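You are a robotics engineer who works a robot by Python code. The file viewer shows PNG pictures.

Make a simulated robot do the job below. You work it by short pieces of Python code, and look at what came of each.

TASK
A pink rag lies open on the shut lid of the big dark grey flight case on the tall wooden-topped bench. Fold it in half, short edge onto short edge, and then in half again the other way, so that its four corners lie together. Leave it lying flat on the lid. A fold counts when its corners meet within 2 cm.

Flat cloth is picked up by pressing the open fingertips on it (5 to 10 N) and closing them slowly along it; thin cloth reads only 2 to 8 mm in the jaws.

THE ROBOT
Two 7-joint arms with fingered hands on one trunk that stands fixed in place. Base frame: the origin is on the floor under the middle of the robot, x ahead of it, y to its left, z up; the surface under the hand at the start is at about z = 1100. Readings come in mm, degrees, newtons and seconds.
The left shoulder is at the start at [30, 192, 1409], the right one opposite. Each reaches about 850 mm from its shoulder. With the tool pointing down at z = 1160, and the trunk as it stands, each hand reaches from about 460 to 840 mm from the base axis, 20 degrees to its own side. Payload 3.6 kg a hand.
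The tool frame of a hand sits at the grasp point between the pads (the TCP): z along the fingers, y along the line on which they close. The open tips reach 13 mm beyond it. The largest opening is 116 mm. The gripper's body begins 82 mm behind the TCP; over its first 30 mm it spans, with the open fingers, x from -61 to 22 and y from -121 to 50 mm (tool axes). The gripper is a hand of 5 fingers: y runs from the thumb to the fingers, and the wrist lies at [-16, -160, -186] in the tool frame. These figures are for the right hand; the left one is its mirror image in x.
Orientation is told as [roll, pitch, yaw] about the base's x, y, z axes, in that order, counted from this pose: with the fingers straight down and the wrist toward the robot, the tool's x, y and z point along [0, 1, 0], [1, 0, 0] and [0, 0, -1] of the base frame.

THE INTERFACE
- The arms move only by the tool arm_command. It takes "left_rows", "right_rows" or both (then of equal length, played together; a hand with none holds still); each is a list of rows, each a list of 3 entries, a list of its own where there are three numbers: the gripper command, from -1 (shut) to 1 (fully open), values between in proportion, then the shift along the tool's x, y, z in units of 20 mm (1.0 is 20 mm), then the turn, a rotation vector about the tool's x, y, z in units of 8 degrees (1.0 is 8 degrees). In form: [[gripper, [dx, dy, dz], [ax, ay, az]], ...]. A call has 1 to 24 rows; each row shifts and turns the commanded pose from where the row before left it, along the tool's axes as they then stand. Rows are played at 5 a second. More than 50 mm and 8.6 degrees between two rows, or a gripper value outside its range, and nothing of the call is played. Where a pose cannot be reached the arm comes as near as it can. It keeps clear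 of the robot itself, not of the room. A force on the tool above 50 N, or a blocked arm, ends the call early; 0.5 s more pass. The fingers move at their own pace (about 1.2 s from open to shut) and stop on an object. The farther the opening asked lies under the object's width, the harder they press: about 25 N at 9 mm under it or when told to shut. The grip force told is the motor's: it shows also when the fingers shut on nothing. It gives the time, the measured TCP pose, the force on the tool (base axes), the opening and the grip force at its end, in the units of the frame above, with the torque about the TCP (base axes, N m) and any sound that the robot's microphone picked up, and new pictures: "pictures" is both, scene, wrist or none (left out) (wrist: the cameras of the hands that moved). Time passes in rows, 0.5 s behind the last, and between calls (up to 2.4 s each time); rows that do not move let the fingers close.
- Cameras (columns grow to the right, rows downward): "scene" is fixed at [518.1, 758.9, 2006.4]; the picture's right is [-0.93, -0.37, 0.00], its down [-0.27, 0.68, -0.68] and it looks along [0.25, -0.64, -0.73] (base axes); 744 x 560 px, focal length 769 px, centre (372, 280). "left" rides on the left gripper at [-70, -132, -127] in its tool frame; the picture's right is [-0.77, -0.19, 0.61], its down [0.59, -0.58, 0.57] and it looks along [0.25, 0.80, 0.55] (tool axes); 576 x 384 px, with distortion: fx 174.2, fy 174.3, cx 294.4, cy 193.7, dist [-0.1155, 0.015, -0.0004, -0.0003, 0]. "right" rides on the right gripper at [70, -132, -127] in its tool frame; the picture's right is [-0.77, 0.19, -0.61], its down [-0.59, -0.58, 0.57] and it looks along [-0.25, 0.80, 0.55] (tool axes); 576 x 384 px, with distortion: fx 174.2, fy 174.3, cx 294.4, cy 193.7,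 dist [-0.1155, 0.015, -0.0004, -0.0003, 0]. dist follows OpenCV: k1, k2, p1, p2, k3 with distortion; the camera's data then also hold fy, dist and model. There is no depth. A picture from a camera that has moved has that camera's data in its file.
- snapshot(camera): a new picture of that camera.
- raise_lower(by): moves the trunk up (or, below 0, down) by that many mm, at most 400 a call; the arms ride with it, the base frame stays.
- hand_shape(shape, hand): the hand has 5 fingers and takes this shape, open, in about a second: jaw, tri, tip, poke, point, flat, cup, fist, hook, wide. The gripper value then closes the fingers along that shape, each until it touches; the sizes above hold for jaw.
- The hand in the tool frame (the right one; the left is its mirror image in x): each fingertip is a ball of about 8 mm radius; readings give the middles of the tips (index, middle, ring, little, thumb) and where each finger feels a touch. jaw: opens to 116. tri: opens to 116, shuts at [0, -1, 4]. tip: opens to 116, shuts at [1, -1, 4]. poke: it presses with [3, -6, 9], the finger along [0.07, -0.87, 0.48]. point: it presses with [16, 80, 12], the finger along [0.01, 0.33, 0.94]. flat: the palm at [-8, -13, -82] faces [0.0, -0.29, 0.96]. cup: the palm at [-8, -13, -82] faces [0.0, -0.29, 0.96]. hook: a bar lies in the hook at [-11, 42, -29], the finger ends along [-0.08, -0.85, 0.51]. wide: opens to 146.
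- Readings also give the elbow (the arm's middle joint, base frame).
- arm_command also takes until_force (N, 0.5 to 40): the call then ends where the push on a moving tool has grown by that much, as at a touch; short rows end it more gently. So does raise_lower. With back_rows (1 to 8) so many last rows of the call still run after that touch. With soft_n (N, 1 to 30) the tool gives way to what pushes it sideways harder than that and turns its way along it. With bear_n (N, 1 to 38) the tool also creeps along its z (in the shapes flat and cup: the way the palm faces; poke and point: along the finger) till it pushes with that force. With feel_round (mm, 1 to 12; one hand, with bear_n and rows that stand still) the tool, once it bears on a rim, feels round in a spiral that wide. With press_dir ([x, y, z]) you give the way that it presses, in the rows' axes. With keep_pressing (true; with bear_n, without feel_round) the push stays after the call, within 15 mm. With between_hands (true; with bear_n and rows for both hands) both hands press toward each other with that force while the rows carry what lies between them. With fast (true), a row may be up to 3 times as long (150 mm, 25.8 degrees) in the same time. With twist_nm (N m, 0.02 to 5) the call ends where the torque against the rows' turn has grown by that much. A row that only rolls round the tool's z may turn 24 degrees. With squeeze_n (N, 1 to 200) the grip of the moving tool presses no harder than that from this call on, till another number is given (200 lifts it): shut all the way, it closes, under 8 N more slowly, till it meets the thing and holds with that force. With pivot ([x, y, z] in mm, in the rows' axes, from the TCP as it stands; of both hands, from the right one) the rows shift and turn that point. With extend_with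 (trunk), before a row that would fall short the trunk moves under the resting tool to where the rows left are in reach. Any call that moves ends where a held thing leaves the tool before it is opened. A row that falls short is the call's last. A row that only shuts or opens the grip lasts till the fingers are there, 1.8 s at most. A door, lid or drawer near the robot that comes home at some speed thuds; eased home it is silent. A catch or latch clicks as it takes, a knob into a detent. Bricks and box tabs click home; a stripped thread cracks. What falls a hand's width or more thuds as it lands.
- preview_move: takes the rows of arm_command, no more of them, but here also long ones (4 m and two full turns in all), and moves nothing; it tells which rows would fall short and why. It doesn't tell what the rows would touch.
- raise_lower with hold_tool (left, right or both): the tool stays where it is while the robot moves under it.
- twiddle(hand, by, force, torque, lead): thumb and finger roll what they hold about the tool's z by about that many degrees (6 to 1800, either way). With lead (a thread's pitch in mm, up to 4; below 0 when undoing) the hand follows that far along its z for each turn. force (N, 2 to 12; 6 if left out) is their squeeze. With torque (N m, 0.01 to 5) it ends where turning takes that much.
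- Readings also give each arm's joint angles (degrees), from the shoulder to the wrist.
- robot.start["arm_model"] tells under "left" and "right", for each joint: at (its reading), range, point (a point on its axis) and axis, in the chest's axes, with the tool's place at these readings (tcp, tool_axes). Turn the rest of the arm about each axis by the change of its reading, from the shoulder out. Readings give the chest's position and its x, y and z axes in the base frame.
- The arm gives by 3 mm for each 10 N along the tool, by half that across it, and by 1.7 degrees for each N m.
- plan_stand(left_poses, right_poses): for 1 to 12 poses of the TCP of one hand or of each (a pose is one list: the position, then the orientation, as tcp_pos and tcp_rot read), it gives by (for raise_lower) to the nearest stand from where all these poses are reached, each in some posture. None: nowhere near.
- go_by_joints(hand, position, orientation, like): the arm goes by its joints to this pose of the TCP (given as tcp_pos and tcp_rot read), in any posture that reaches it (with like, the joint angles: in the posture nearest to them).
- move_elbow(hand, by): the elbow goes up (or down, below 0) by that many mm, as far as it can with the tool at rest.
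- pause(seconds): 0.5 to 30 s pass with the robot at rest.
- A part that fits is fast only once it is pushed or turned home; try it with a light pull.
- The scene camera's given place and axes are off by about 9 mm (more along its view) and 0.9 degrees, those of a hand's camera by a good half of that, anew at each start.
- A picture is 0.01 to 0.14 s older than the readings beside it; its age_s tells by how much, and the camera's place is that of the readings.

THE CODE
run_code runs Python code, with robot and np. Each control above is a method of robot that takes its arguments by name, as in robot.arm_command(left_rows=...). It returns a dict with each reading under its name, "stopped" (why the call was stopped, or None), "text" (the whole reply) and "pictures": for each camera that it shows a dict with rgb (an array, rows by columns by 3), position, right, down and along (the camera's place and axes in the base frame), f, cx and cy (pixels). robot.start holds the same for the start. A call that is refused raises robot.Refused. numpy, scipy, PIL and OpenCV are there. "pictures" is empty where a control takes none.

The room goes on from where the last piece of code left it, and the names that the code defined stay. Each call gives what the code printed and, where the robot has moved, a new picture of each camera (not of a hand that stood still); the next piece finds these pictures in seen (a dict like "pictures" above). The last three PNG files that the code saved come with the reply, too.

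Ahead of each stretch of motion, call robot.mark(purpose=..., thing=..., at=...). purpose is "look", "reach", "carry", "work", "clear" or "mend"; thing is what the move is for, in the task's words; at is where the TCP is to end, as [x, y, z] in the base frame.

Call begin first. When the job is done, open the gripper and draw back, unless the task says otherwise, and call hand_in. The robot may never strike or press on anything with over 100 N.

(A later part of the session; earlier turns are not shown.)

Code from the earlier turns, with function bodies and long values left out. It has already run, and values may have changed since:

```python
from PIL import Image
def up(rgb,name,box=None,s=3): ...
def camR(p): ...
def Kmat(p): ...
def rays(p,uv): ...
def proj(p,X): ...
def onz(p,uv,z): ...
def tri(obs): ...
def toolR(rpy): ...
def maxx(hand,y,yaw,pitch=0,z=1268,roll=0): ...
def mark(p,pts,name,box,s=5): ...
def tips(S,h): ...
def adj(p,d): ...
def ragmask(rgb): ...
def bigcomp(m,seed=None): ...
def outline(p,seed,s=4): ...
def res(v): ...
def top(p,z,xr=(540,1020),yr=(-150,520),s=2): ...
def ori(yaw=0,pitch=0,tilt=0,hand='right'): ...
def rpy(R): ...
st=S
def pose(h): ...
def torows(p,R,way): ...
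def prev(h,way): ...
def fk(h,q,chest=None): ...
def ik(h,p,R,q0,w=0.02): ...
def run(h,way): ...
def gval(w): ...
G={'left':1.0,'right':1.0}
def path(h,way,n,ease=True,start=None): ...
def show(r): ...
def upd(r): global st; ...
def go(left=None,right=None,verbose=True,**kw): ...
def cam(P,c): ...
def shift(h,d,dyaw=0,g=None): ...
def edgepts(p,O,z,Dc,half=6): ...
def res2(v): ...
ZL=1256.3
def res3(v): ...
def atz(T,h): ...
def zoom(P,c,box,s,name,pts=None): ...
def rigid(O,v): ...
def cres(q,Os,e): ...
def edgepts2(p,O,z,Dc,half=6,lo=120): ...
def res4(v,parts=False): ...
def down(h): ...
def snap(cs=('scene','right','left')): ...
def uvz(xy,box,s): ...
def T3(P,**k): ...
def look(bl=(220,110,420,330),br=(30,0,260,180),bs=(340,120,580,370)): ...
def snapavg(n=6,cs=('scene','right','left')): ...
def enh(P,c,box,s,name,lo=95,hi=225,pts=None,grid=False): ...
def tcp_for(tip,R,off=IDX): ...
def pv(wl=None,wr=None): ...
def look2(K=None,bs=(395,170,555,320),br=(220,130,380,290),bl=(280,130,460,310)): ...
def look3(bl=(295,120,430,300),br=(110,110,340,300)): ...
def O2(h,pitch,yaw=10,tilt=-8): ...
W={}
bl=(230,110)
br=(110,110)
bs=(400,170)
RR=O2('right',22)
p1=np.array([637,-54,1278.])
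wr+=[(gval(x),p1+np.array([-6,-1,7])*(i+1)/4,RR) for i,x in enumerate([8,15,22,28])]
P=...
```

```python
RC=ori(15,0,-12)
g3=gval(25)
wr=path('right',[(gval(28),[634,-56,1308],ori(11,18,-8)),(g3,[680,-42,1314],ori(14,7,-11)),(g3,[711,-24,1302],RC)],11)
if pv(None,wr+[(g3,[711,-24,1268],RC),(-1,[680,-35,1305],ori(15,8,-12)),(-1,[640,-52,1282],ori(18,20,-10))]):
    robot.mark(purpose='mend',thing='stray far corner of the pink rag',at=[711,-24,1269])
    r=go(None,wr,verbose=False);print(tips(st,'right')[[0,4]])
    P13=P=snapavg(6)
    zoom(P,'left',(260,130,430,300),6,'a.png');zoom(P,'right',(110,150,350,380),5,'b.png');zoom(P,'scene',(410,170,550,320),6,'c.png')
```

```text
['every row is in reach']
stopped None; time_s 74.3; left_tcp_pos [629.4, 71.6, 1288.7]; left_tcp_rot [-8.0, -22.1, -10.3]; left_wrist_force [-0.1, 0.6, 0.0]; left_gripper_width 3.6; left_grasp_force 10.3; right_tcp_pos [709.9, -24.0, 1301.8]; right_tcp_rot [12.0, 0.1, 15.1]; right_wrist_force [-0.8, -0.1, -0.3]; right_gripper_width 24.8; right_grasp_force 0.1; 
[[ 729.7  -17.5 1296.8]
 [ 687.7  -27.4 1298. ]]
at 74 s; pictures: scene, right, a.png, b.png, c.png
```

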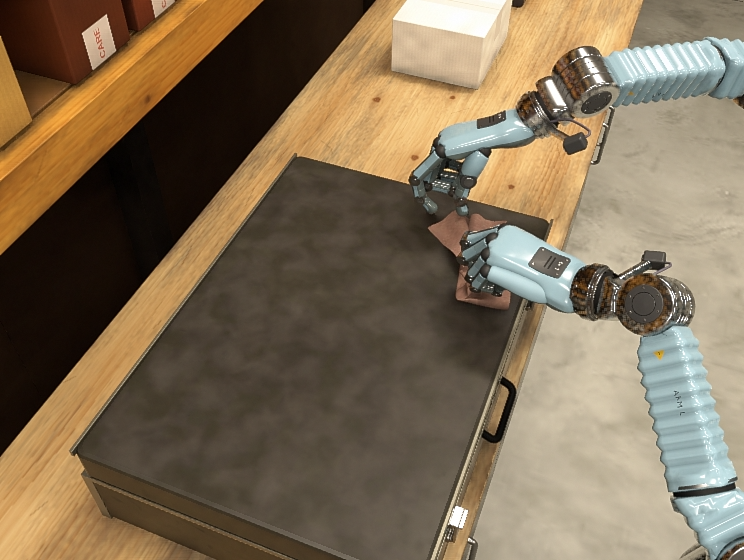

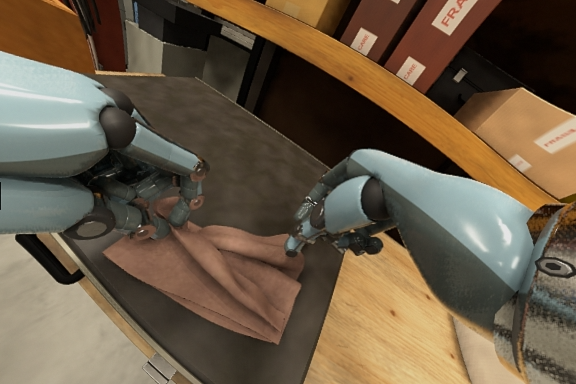

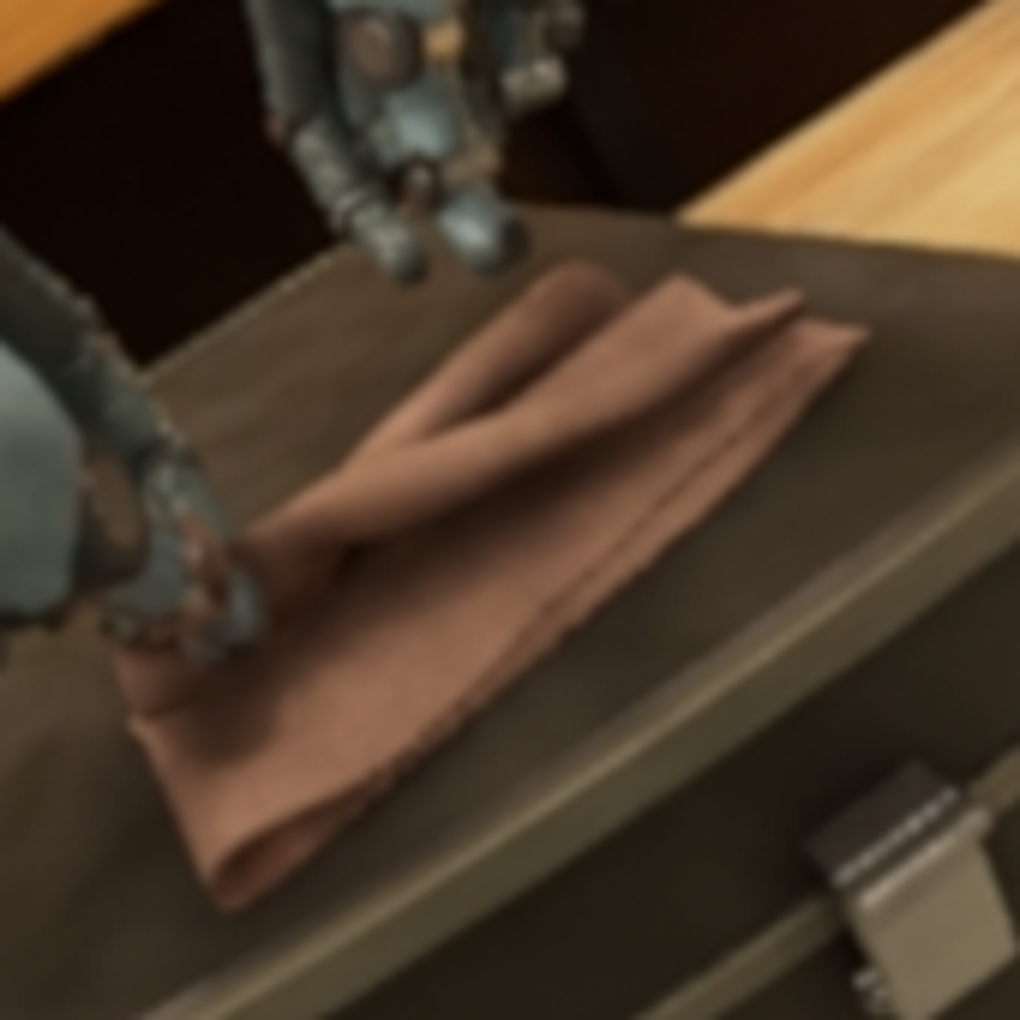

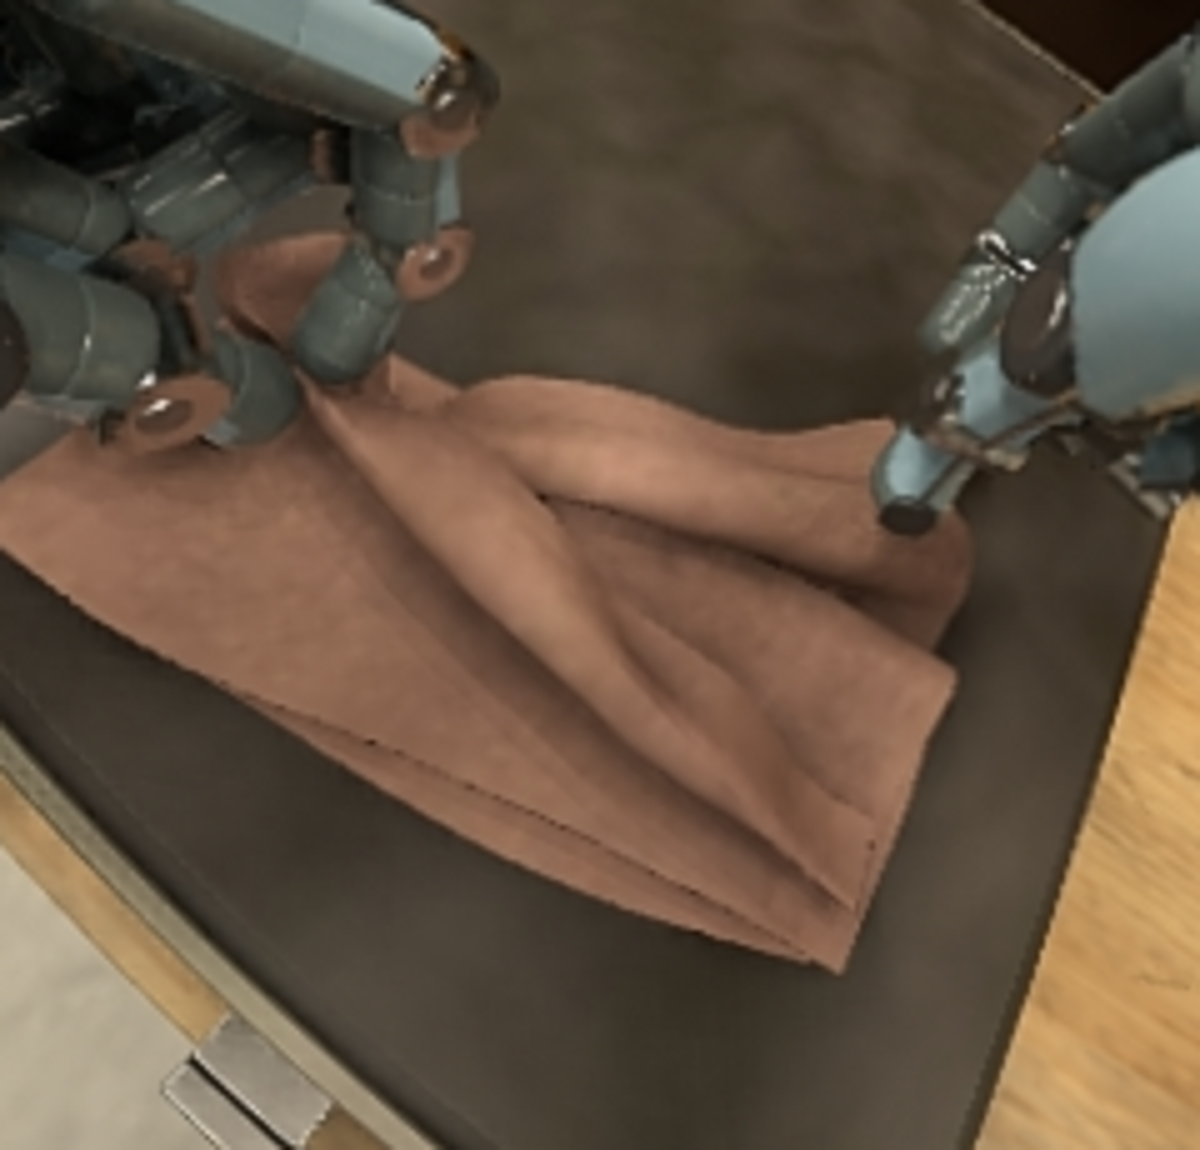

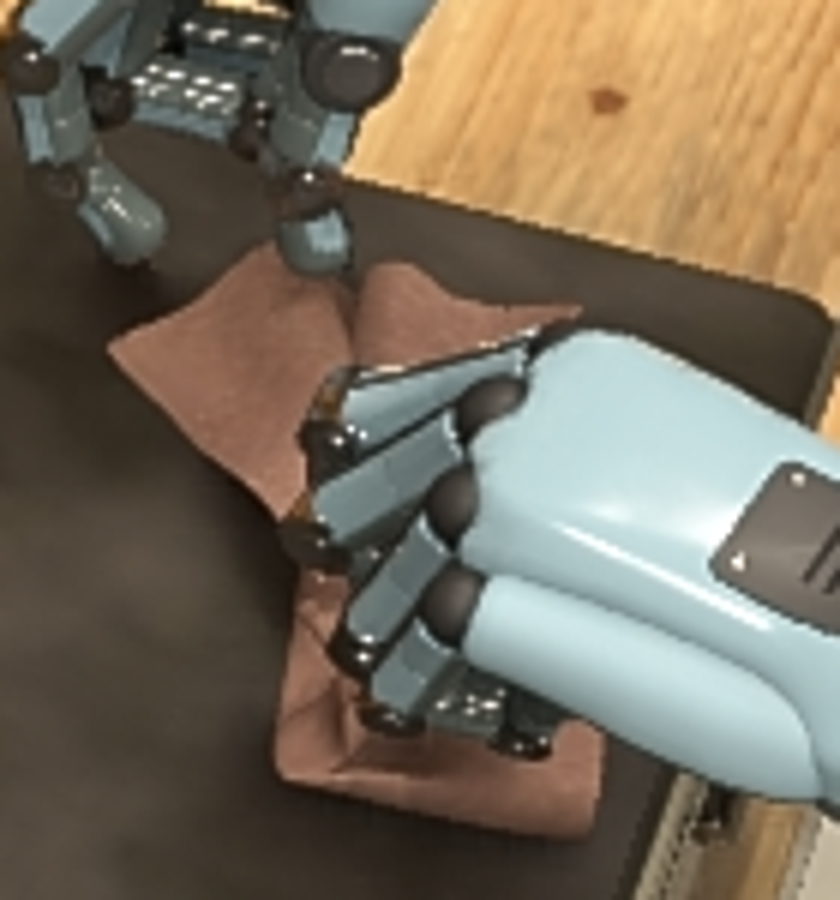

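```python
bl=(260,130);br=(110,150);bs=(410,170)
print('stray',T3(P,scene=((108,348),bs,6),right=((892,420),br,5)))
print('inner corner',T3(P,scene=((584,305),bs,6),right=((855,908),br,5),left=((803,290),bl,6)))
print('near corner',T3(P,right=((842,974),br,5),left=((870,328),bl,6)))
print('inner fold end',T3(P,scene=((385,263),bs,6),right=((955,675),br,5),left=((678,277),bl,6)))
print('hump end',T3(P,right=((972,560),br,5),left=((580,260),bl,6)))
def curve(P,c,pts,b,s,zs=(1257,1265,1275)):
    for xy in pts: print(c,xy,[onz(cam(P,c),uvz(xy,b,s),z)[0] for z in zs])
curve(P,'right',[(892,420),(770,435),(680,405),(530,376),(455,405),(800,478),(700,545),(545,500),(840,595)],br,5)
curve(P,'scene',[(108,348),(190,305),(200,445),(280,520),(352,300),(352,360)],bs,6)
```

```text
stray (array([ 735.5,  -18.8, 1255.3]), np.float64(0.3))
inner corner (array([ 629.5,  -62.6, 1269.2]), np.float64(0.5))
near corner (array([ 623.4,  -69.5, 1256.9]), np.float64(0.3))
inner fold end (array([ 679.1,  -62.2, 1266.2]), np.float64(0.9))
hump end (array([ 698.3,  -50.6, 1277.3]), np.float64(0.2))
right (892, 420) [array([ 734.5,  -19. , 1257. ]), array([ 727.4,  -18.8, 1265. ]), array([ 718.5,  -18.6, 1275. ])]
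right (770, 435) [array([ 706.4,    3. , 1257. ]), array([ 700.6,    2.2, 1265. ]), array([ 693.3,    1.1, 1275. ])]
right (680, 405) [array([ 697.,   24., 1257.]), array([ 691.6,   22.2, 1265. ]), array([ 684.9,   20. , 1275. ])]
right (530, 376) [array([ 677.6,   53. , 1257. ]), array([ 673.1,   50. , 1265. ]), array([ 667.4,   46.1, 1275. ])]
right (455, 405) [array([ 660.8,   58.2, 1257. ]), array([ 657. ,   54.9, 1265. ]), array([ 652.3,   50.8, 1275. ])]
right (800, 478) [array([ 702. ,   -9.3, 1257. ]), array([ 696.4,   -9.6, 1265. ]), array([ 689.3,   -9.9, 1275. ])]
right (700, 545) [array([ 672.4,   -1.5, 1257. ]), array([ 668.1,   -2.1, 1265. ]), array([ 662.7,   -2.8, 1275. ])]
right (545, 500) [array([ 658. ,   29.2, 1257. ]), array([ 654.3,   27.2, 1265. ]), array([ 649.8,   24.7, 1275. ])]
right (840, 595) [array([ 683.8,  -32.6, 1257. ]), array([ 679. ,  -31.8, 1265. ]), array([ 673. ,  -30.8, 1275. ])]
scene (108, 348) [array([ 734.7,  -16.6, 1257. ]), array([ 732.3,   -8.4, 1265. ]), array([ 729.4,    2. , 1275. ])]
scene (190, 305) [array([ 721. ,  -38.9, 1257. ]), array([ 718.8,  -30.4, 1265. ]), array([ 716.1,  -19.7, 1275. ])]
scene (200, 445) [array([ 703.3,    7.1, 1257. ]), array([ 701.3,   15.2, 1265. ]), array([ 698.8,   25.2, 1275. ])]
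scene (280, 520) [array([ 678. ,   24.1, 1257. ]), array([ 676.3,   31.9, 1265. ]), array([ 674.1,   41.8, 1275. ])]
scene (352, 300) [array([ 684.5,  -55.7, 1257. ]), array([ 682.7,  -47. , 1265. ]), array([ 680.5,  -36.2, 1275. ])]
scene (352, 360) [array([ 678.3,  -35. , 1257. ]), array([ 676.5,  -26.5, 1265. ]), array([ 674.3,  -15.9, 1275. ])]
at 74 s; pictures: none, as the robot has not moved
```

```python
g4=gval(18)
wr=path('right',[(g4,[713,-23.5,1285],RC),(g4,[713,-23.5,1272],RC)],6)
if pv(None,wr):
    r=go(None,wr,verbose=False);print(tips(st,'right')[[0,4]])
    p,R=pose('right');e=np.array([729.5,-18.5])-tips(st,'right')[0][:2];print(e)
    p1=p+np.r_[np.clip(e,-3,3),-2]
    w=[(g4,p1,RC)]*4+[(gval(x),p1+np.array([-4,-1,0])*min(1,(i+1)/5),RC) for i,x in enumerate([14,10,6,2,0,0,0])]
    r=go(None,w,bear_n=4,verbose=False);print(tips(st,'right')[[0,4]])
    P=snapavg(5)
    zoom(P,'left',(260,130,430,300),6,'a.png');zoom(P,'right',(110,150,350,380),5,'b.png');zoom(P,'scene',(410,170,550,320),6,'c.png')
```

```text
['every row is in reach']
stopped None; time_s 75.7; left_tcp_pos [629.7, 72.0, 1288.5]; left_tcp_rot [-8.0, -22.1, -10.3]; left_wrist_force [0.1, 0.5, 0.1]; left_gripper_width 3.6; left_grasp_force 10.3; right_tcp_pos [712.7, -24.0, 1271.2]; right_tcp_rot [12.0, 0.0, 15.1]; right_wrist_force [1.4, -0.5, 0.3]; right_gripper_width 16.1; right_grasp_force 0.1; 
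[[ 728.   -18.3 1265.9]
 [ 694.   -28.1 1267.4]]
[ 1.5 -0.2]
stopped None; time_s 79.0; left_tcp_pos [629.3, 71.8, 1288.7]; left_tcp_rot [-8.0, -22.1, -10.3]; left_wrist_force [-0.3, -0.4, 0.3]; left_gripper_width 3.3; left_grasp_force 9.9; right_tcp_pos [711.3, -24.8, 1267.4]; right_tcp_rot [12.1, 0.0, 15.0]; right_wrist_force [-0.2, 0.1, 4.3]; right_gripper_width 0.1; right_grasp_force 10.4; 
[[ 716.8  -20.8 1264.7]
 [ 704.9  -23.3 1265.4]]
at 79 s; pictures: scene, right, a.png, b.png, c.png
```

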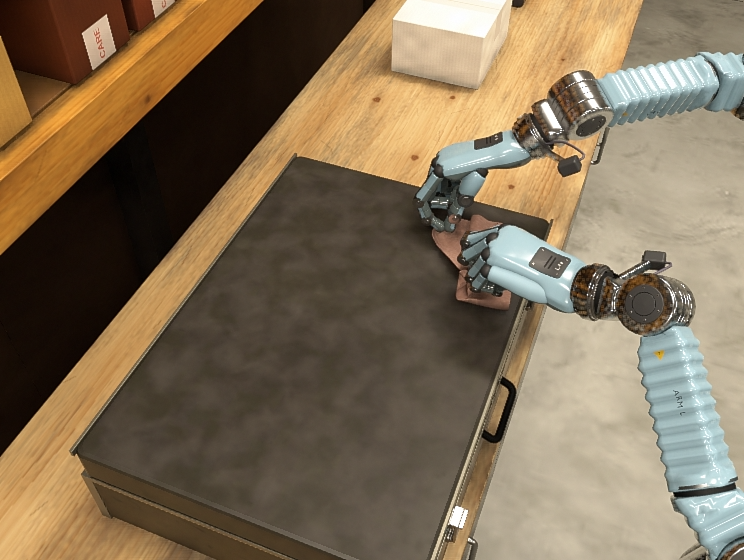

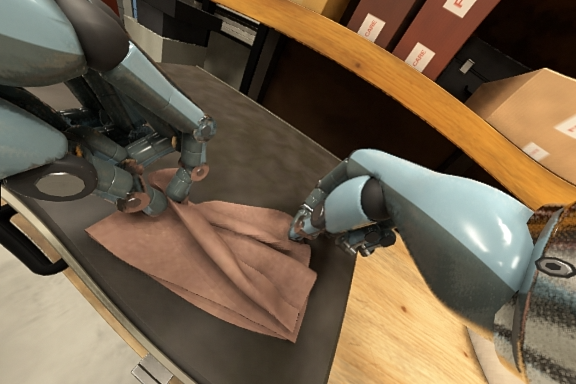

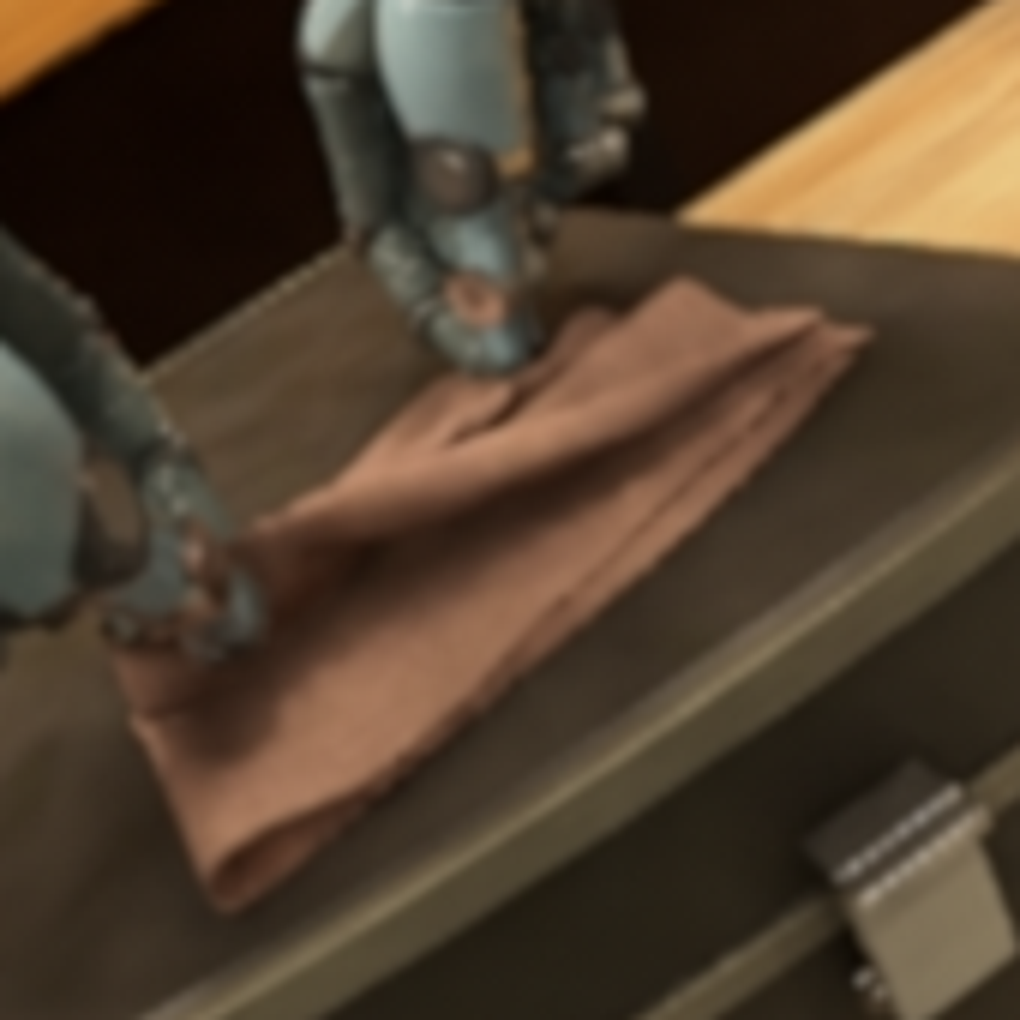

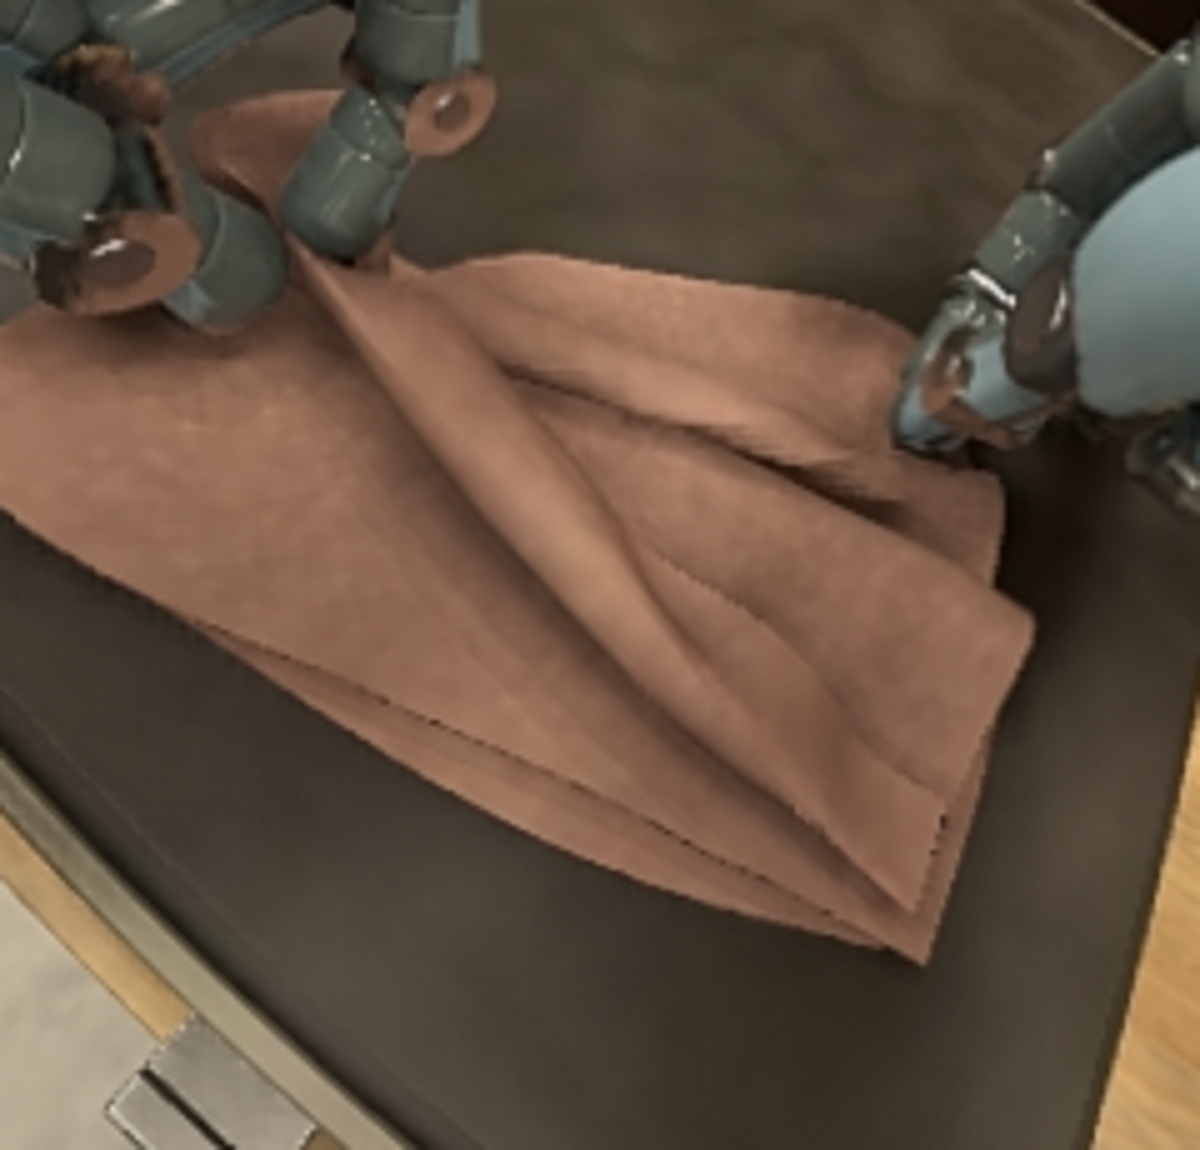

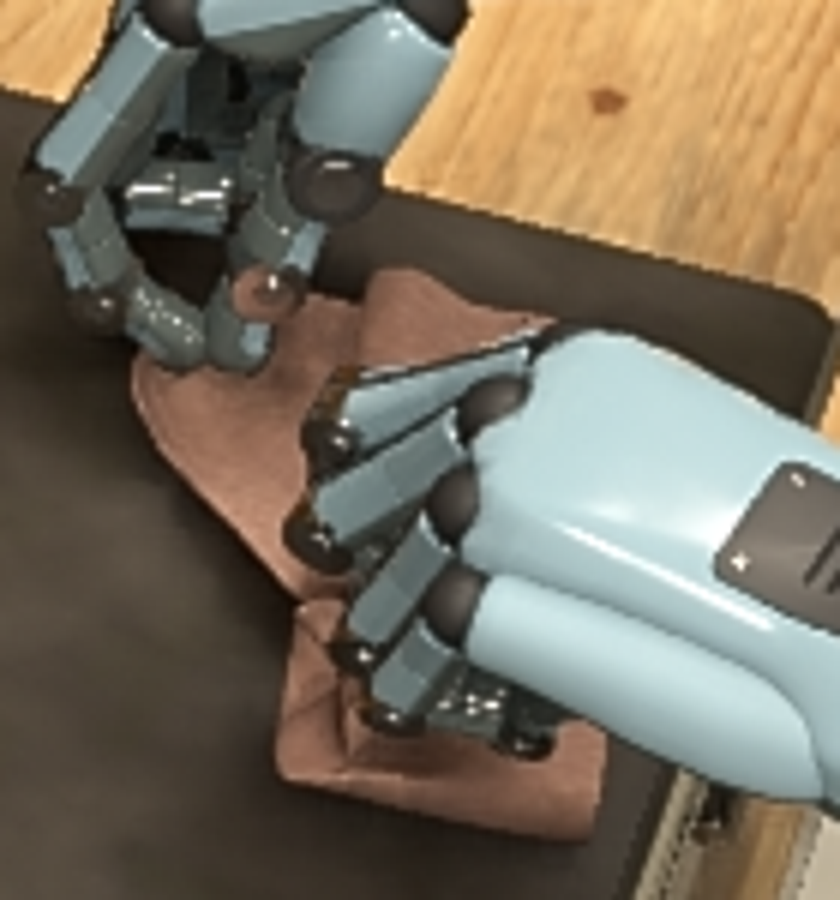

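```python
wr=path('right',[(-1,[708,-28,1297],ori(15,2,-12))],5)
if pv(None,wr):
    r=go(None,wr,verbose=False);print(tips(st,'right')[[0,4]])
    P=snapavg(5)
    zoom(P,'left',(260,130,430,300),6,'a.png');zoom(P,'right',(110,150,350,380),5,'b.png');zoom(P,'scene',(410,170,550,320),6,'c.png')
```

```text
['every row is in reach']
stopped stopped in row 4 (right hand): the held thing left the tool; the commanded pose is now the measured one; time_s 80.3; left_tcp_pos [629.8, 72.0, 1288.5]; left_tcp_rot [-8.0, -22.1, -10.3]; left_wrist_force [0.1, 0.2, 0.5]; left_gripper_width 3.3; left_grasp_force 9.9; right_tcp_pos [710.5, -24.5, 1279.5]; right_tcp_rot [11.9, -0.7, 14.9]; right_wrist_force [0.0, -1.3, -1.6]; right_gripper_width 0.1; right_grasp_force 10.1; 
[[ 716.   -20.6 1276.9]
 [ 704.1  -23.  1277.4]]
at 80 s; pictures: scene, right, a.png, b.png, c.png
```

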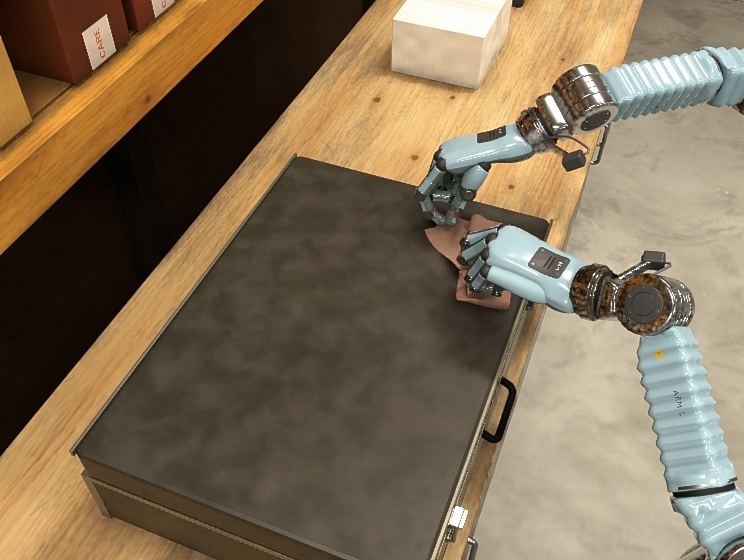

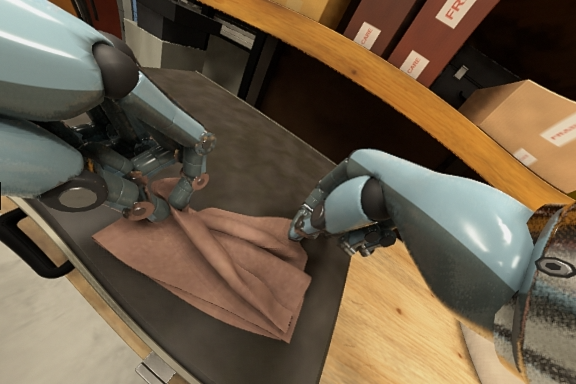

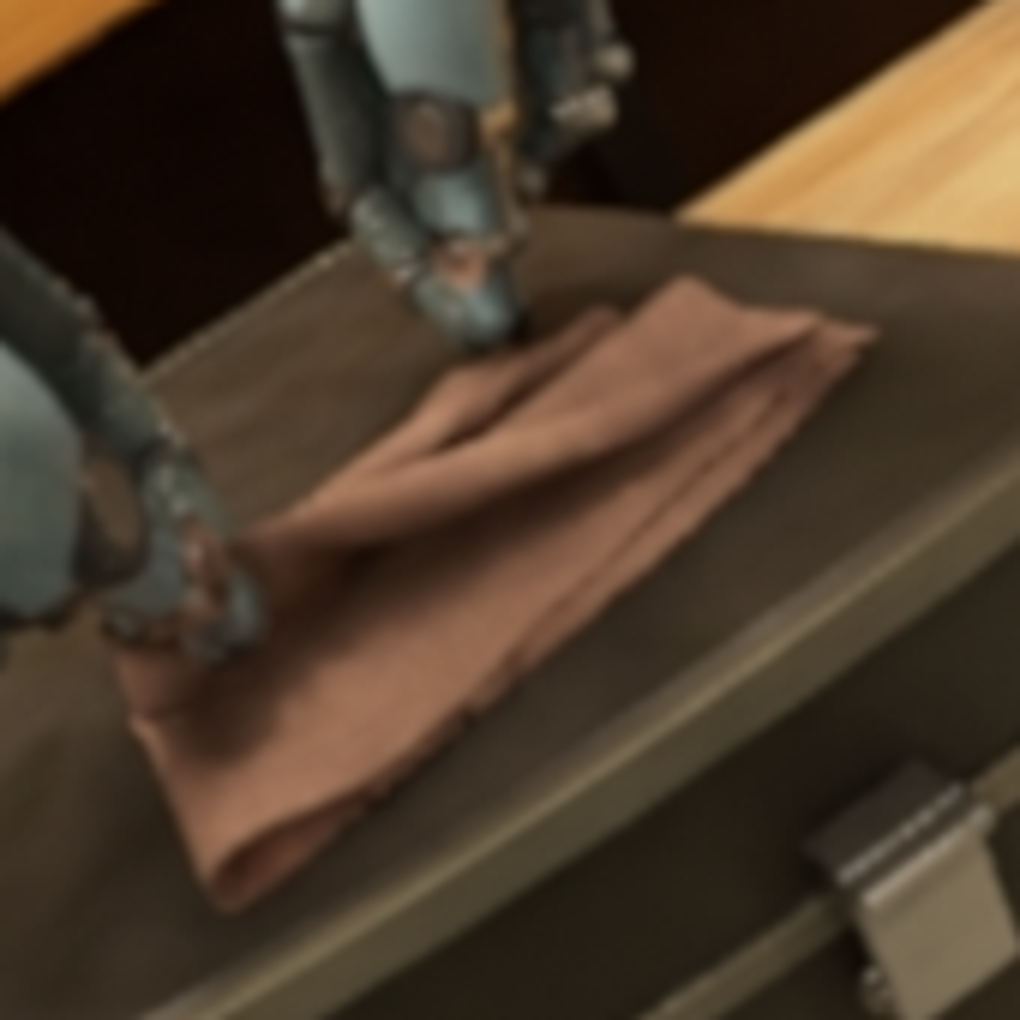

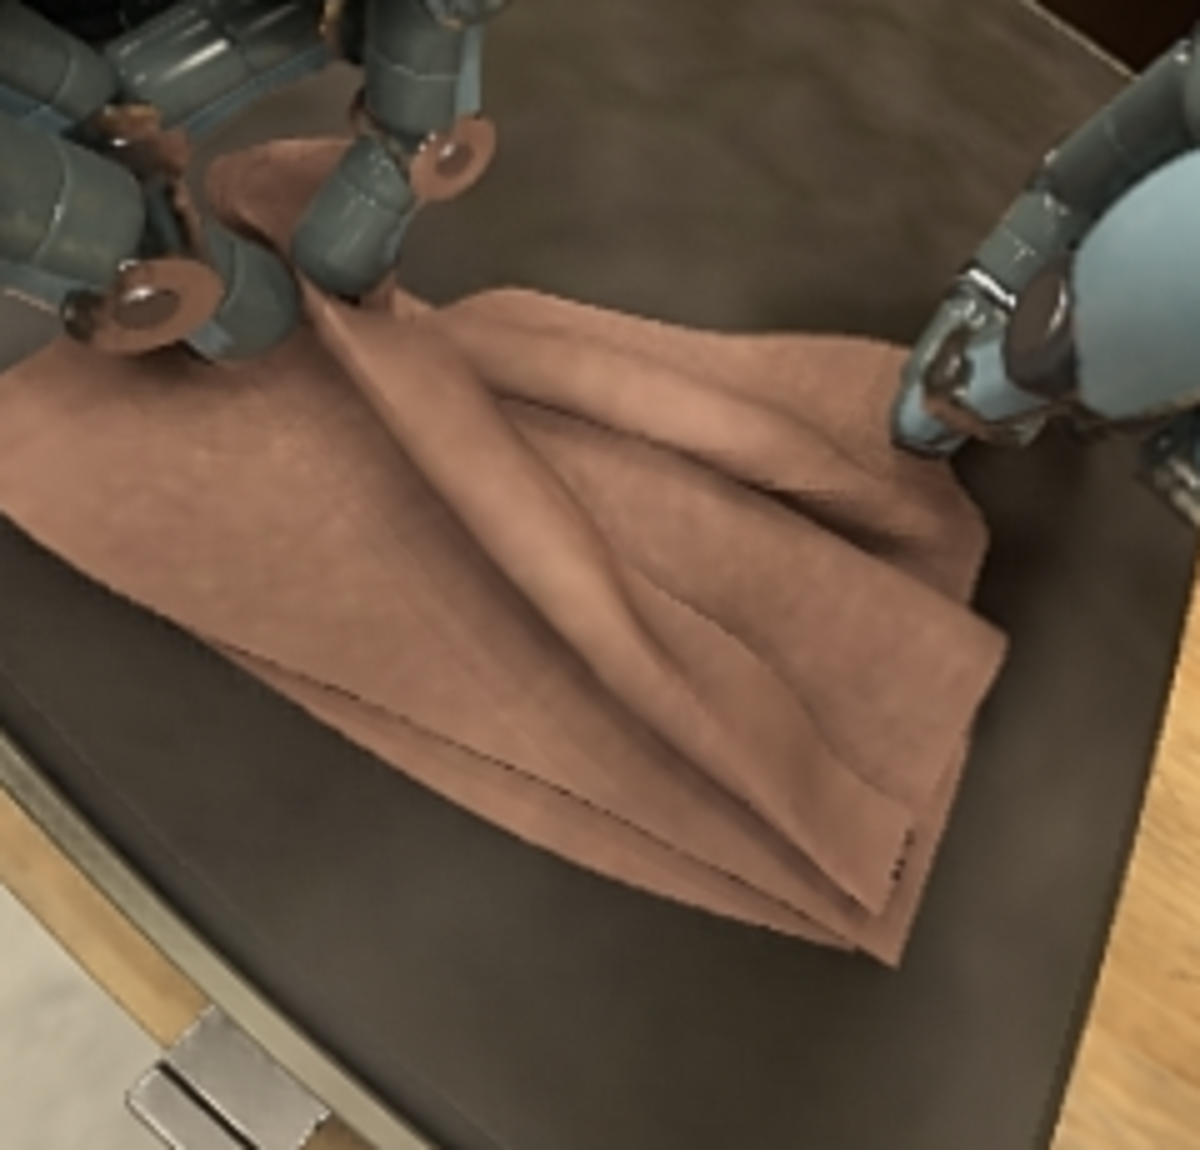

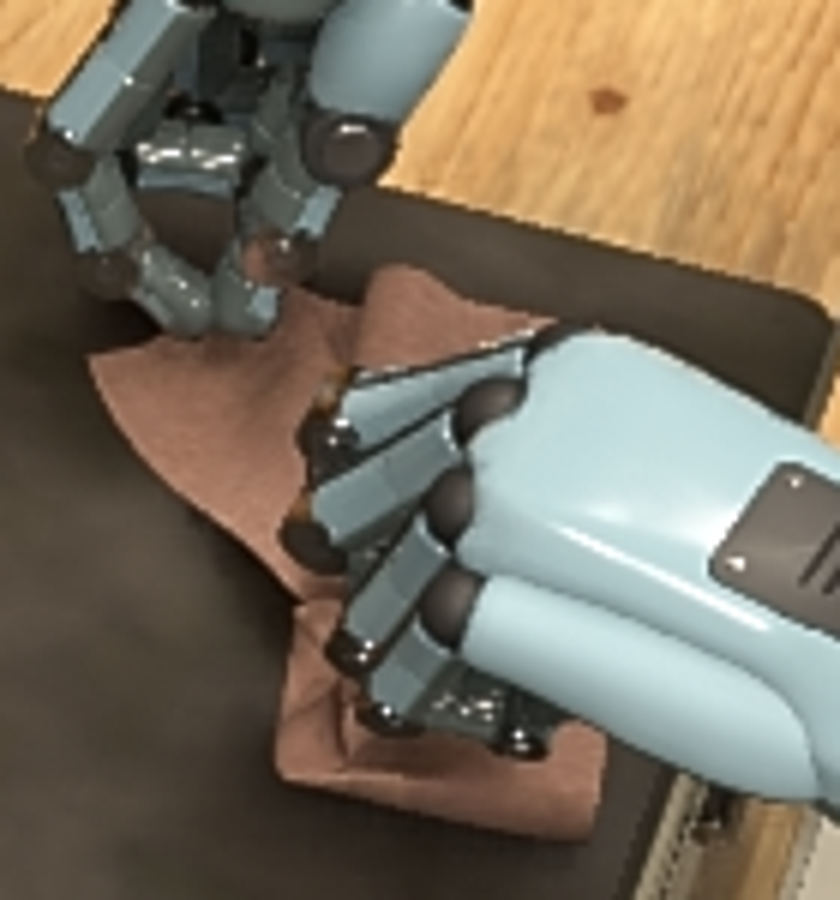

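```python
G['right']=-1
P14=P=snapavg(8)
curve(P,'scene',[(88,357),(160,337),(110,420),(160,478),(230,530),(295,595),(285,287),(355,310),(350,365)],bs,6,zs=(1257,1263,1270))
curve(P,'right',[(910,350),(830,335),(740,335),(620,312),(510,288),(950,460),(988,535),(975,605),(860,470),(780,415),(700,380),(770,492),(880,555),(700,462),(1008,640)],br,5,zs=(1257,1263,1270))
curve(P,'left',[(455,370),(410,415),(330,485),(600,308),(520,350),(450,440),(530,395)],bl,6,zs=(1257,1263,1270))
enh(P,'scene',(418,200,500,290),11,'c.png',lo=50,hi=190)
```

```text
scene (88, 357) [array([ 738.1,  -11.8, 1257. ]), array([ 736.4,   -5.6, 1263. ]), array([ 734.3,    1.6, 1270. ])]
scene (160, 337) [array([ 724.2,  -25.2, 1257. ]), array([ 722.5,  -18.9, 1263. ]), array([ 720.6,  -11.6, 1270. ])]
scene (110, 420) [array([ 726. ,    7.1, 1257. ]), array([ 724.4,   13.1, 1263. ]), array([ 722.4,   20.2, 1270. ])]
scene (160, 478) [array([ 708.6,   21.4, 1257. ]), array([ 707.1,   27.3, 1263. ]), array([ 705.3,   34.2, 1270. ])]
scene (230, 530) [array([ 687.9,   31.6, 1257. ]), array([ 686.5,   37.5, 1263. ]), array([ 684.9,   44.3, 1270. ])]
scene (295, 595) [array([ 667.5,   46.2, 1257. ]), array([ 666.2,   51.9, 1263. ]), array([ 664.8,   58.6, 1270. ])]
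scene (285, 287) [array([ 701.3,  -54. , 1257. ]), array([ 699.8,  -47.5, 1263. ]), array([ 698. ,  -39.9, 1270. ])]
scene (355, 310) [array([ 682.8,  -52.5, 1257. ]), array([ 681.5,  -46. , 1263. ]), array([ 679.9,  -38.5, 1270. ])]
scene (350, 365) [array([ 678.2,  -33.1, 1257. ]), array([ 676.9,  -26.8, 1263. ]), array([ 675.4,  -19.4, 1270. ])]
right (910, 350) [array([ 736.2,  -11.8, 1257. ]), array([ 729.9,  -11.9, 1263. ]), array([ 722.4,  -12. , 1270. ])]
right (830, 335) [array([ 723.3,    5.9, 1257. ]), array([ 717.5,    5.1, 1263. ]), array([ 710.6,    4.1, 1270. ])]
right (740, 335) [array([ 705.8,   21.2, 1257. ]), array([ 700.6,   19.8, 1263. ]), array([ 694.6,   18.1, 1270. ])]
right (620, 312) [array([ 689.7,   43.4, 1257. ]), array([ 685.2,   41.1, 1263. ]), array([ 679.9,   38.4, 1270. ])]
right (510, 288) [array([ 676.5,   62.6, 1257. ]), array([ 672.5,   59.6, 1263. ]), array([ 667.8,   56. , 1270. ])]
right (950, 460) [array([ 714.6,  -34.8, 1257. ]), array([ 709.1,  -34. , 1263. ]), array([ 702.7,  -33.1, 1270. ])]
right (988, 535) [array([ 703.5,  -50.7, 1257. ]), array([ 698.4,  -49.3, 1263. ]), array([ 692.5,  -47.7, 1270. ])]
right (975, 605) [array([ 686.4,  -54.9, 1257. ]), array([ 682. ,  -53.3, 1263. ]), array([ 676.8,  -51.5, 1270. ])]
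right (860, 470) [array([ 696.3,  -19.1, 1257. ]), array([ 691.5,  -19. , 1263. ]), array([ 685.9,  -18.8, 1270. ])]
right (780, 415) [array([ 694.8,    2. , 1257. ]), array([ 690.1,    1.3, 1263. ]), array([ 684.5,    0.5, 1270. ])]
right (700, 380) [array([ 688.9,   19.9, 1257. ]), array([ 684.4,   18.5, 1263. ]), array([ 679.1,   17. , 1270. ])]
right (770, 492) [array([ 677.8,   -7. , 1257. ]), array([ 673.7,   -7.3, 1263. ]), array([ 669. ,   -7.6, 1270. ])]
right (880, 555) [array([ 682.1,  -32.6, 1257. ]), array([ 677.8,  -31.9, 1263. ]), array([ 672.9,  -31.1, 1270. ])]
right (700, 462) [array([ 673.2,    7.7, 1257. ]), array([ 669.3,    6.8, 1263. ]), array([ 664.7,    5.8, 1270. ])]
right (1008, 640) [array([ 684.3,  -64.3, 1257. ]), array([ 680. ,  -62.4, 1263. ]), array([ 674.9,  -60.1, 1270. ])]
left (455, 370) [array([ 735.4,  -14.7, 1257. ]), array([ 719.5,  -11.2, 1263. ]), array([ 701.,   -7., 1270.])]
left (410, 415) [array([ 725.1,    5.4, 1257. ]), array([ 709.8,    7.9, 1263. ]), array([ 691.9,   10.8, 1270. ])]
left (330, 485) [array([ 714.2,   36.3, 1257. ]), array([ 699.5,   37.1, 1263. ]), array([ 682.4,   38. , 1270. ])]
left (600, 308) [array([ 712.6,  -54.2, 1257. ]), array([ 698. ,  -48.5, 1263. ]), array([ 680.9,  -41.8, 1270. ])]
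left (520, 350) [array([ 719.9,  -30.4, 1257. ]), array([ 704.9,  -26. , 1263. ]), array([ 687.3,  -20.8, 1270. ])]
left (450, 440) [array([ 694.7,    4.7, 1257. ]), array([ 681. ,    7.2, 1263. ]), array([ 665.1,   10.1, 1270. ])]
left (530, 395) [array([ 690.2,  -18.3, 1257. ]), array([ 676.8,  -14.6, 1263. ]), array([ 661.2,  -10.2, 1270. ])]
at 80 s; pictures: c.png
```

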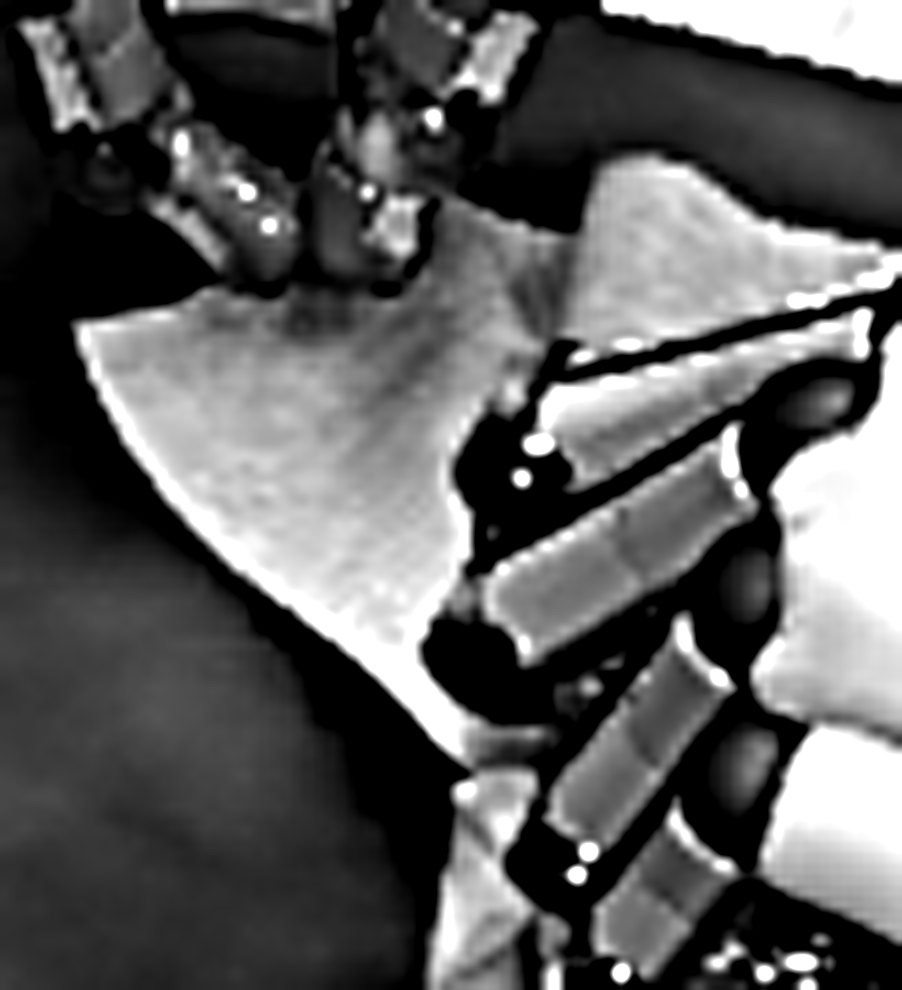

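```python
RC=ori(9,-2,-14);g5=gval(32)
off=np.array([0,24,4.5])
pc=tcp_for([730,-12,1268],RC,off);print(pc,pc+RC@np.array([0,-25,4.5]))
wr=path('right',[(gval(14),[709,-21,1292],ori(13,0,-13)),(g5,[pc[0],pc[1],1292],RC),(g5,pc,RC)],9)
rest=[(g5,pc-[0,0,4],RC),(-1,pc+[-12,-2,-4],RC),(-1,[680,-24,1300],ori(18,6,-13)),(-1,[660,-32,1303],ori(28,14,-12)),(-1,[640,-40,1283],ori(38,20,-10))]
if pv(None,wr+rest):
    robot.mark(purpose='mend',thing='stray far corner of the pink rag',at=pc.round().tolist())
    r=go(None,wr,verbose=False);print(tips(st,'right')[[0,4]])
    P=snapavg(3)
    zoom(P,'right',(150,170,350,330),5,'b.png');zoom(P,'scene',(410,180,510,280),8,'c.png')
```

```text
[ 706.6  -16.8 1273.2] [ 681.6  -19.7 1269.7]
['every row is in reach']
stopped None; time_s 82.4; left_tcp_pos [629.6, 71.8, 1288.5]; left_tcp_rot [-8.0, -22.1, -10.3]; left_wrist_force [0.7, 0.7, -0.2]; left_gripper_width 3.3; left_grasp_force 9.7; right_tcp_pos [705.5, -16.8, 1272.6]; right_tcp_rot [14.0, 1.9, 8.9]; right_wrist_force [1.3, 0.0, -0.7]; right_gripper_width 32.4; right_grasp_force 0.1; 
[[ 727.7  -12.4 1267.9]
 [ 679.5  -19.1 1270.2]]
at 82 s; pictures: scene, right, b.png, c.png
```

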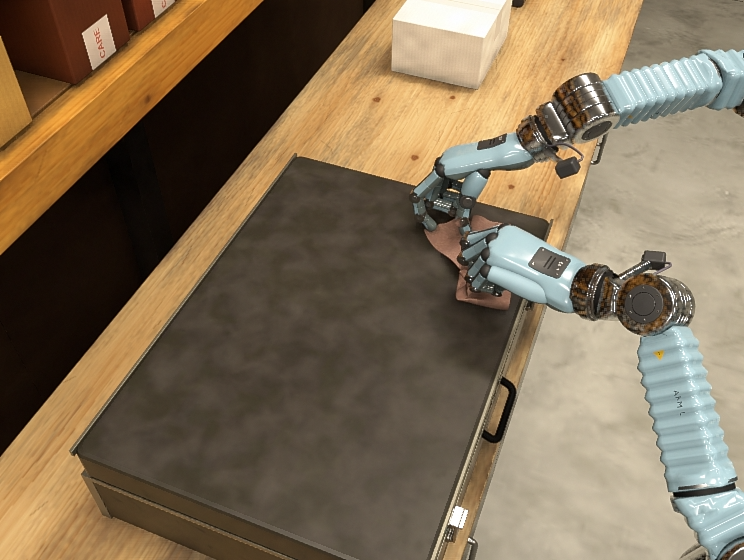

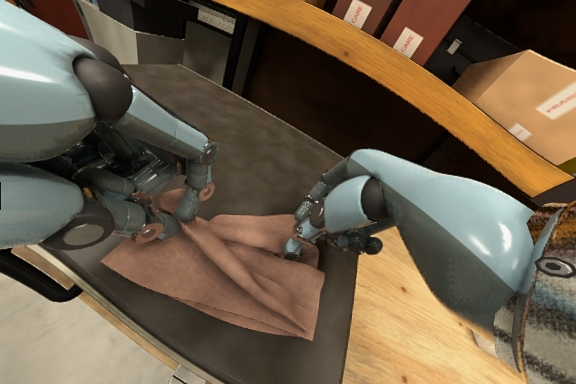

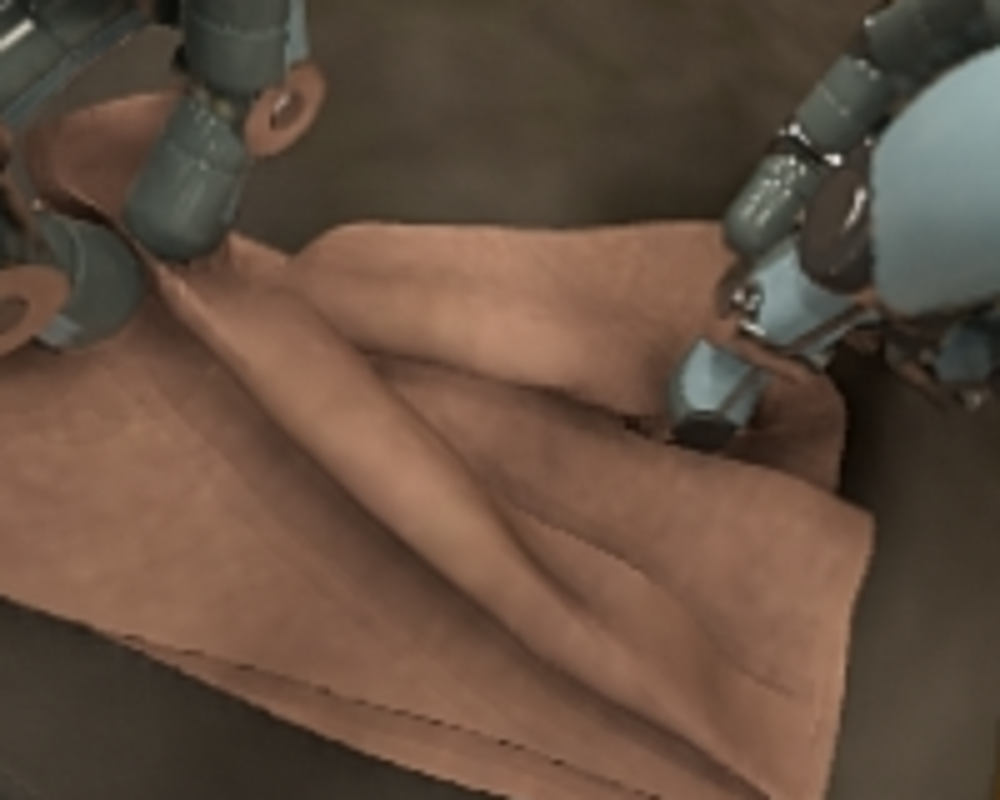

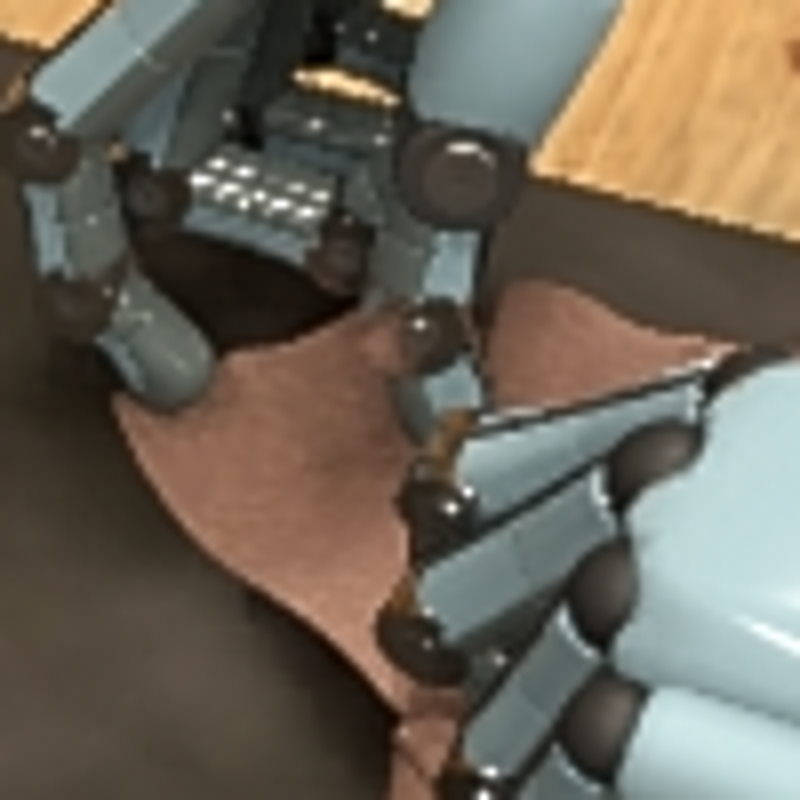

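```python
p,R=pose('right');p1=p+[2.5,1,-3]
w=[(g5,p1,RC)]*4+[(gval(x),p1+np.array([-10,-1.5,0])*min(1,(i+1)/8),RC) for i,x in enumerate([28,24,20,16,12,8,4,0,0,0])]
r=go(None,w,bear_n=5,verbose=False);print(tips(st,'right')[[0,4]],st['right_fingertips'])
P=snapavg(4)
zoom(P,'left',(260,130,430,300),6,'a.png');zoom(P,'right',(150,170,350,330),5,'b.png');zoom(P,'scene',(410,180,510,280),8,'c.png')
```

```text
stopped None; time_s 85.7; left_tcp_pos [629.2, 72.0, 1288.7]; left_tcp_rot [-8.0, -22.1, -10.3]; left_wrist_force [0.1, 0.1, 0.2]; left_gripper_width 3.3; left_grasp_force 9.9; right_tcp_pos [697.9, -16.1, 1268.8]; right_tcp_rot [14.1, 1.7, 8.9]; right_wrist_force [0.8, -0.8, 6.4]; right_gripper_width 10.5; right_grasp_force 10.9; 
[[ 704.4  -11.6 1265.4]
 [ 687.9  -14.4 1266.9]] [[2.6, 7.2, 3.9], [-9.8, -19.4, -48.5], [-25.2, -27.6, -62.4], [-37.8, -28.7, -70.8], [2.6, -9.6, 2.9]]
at 86 s; pictures: scene, right, a.png, b.png, c.png
```

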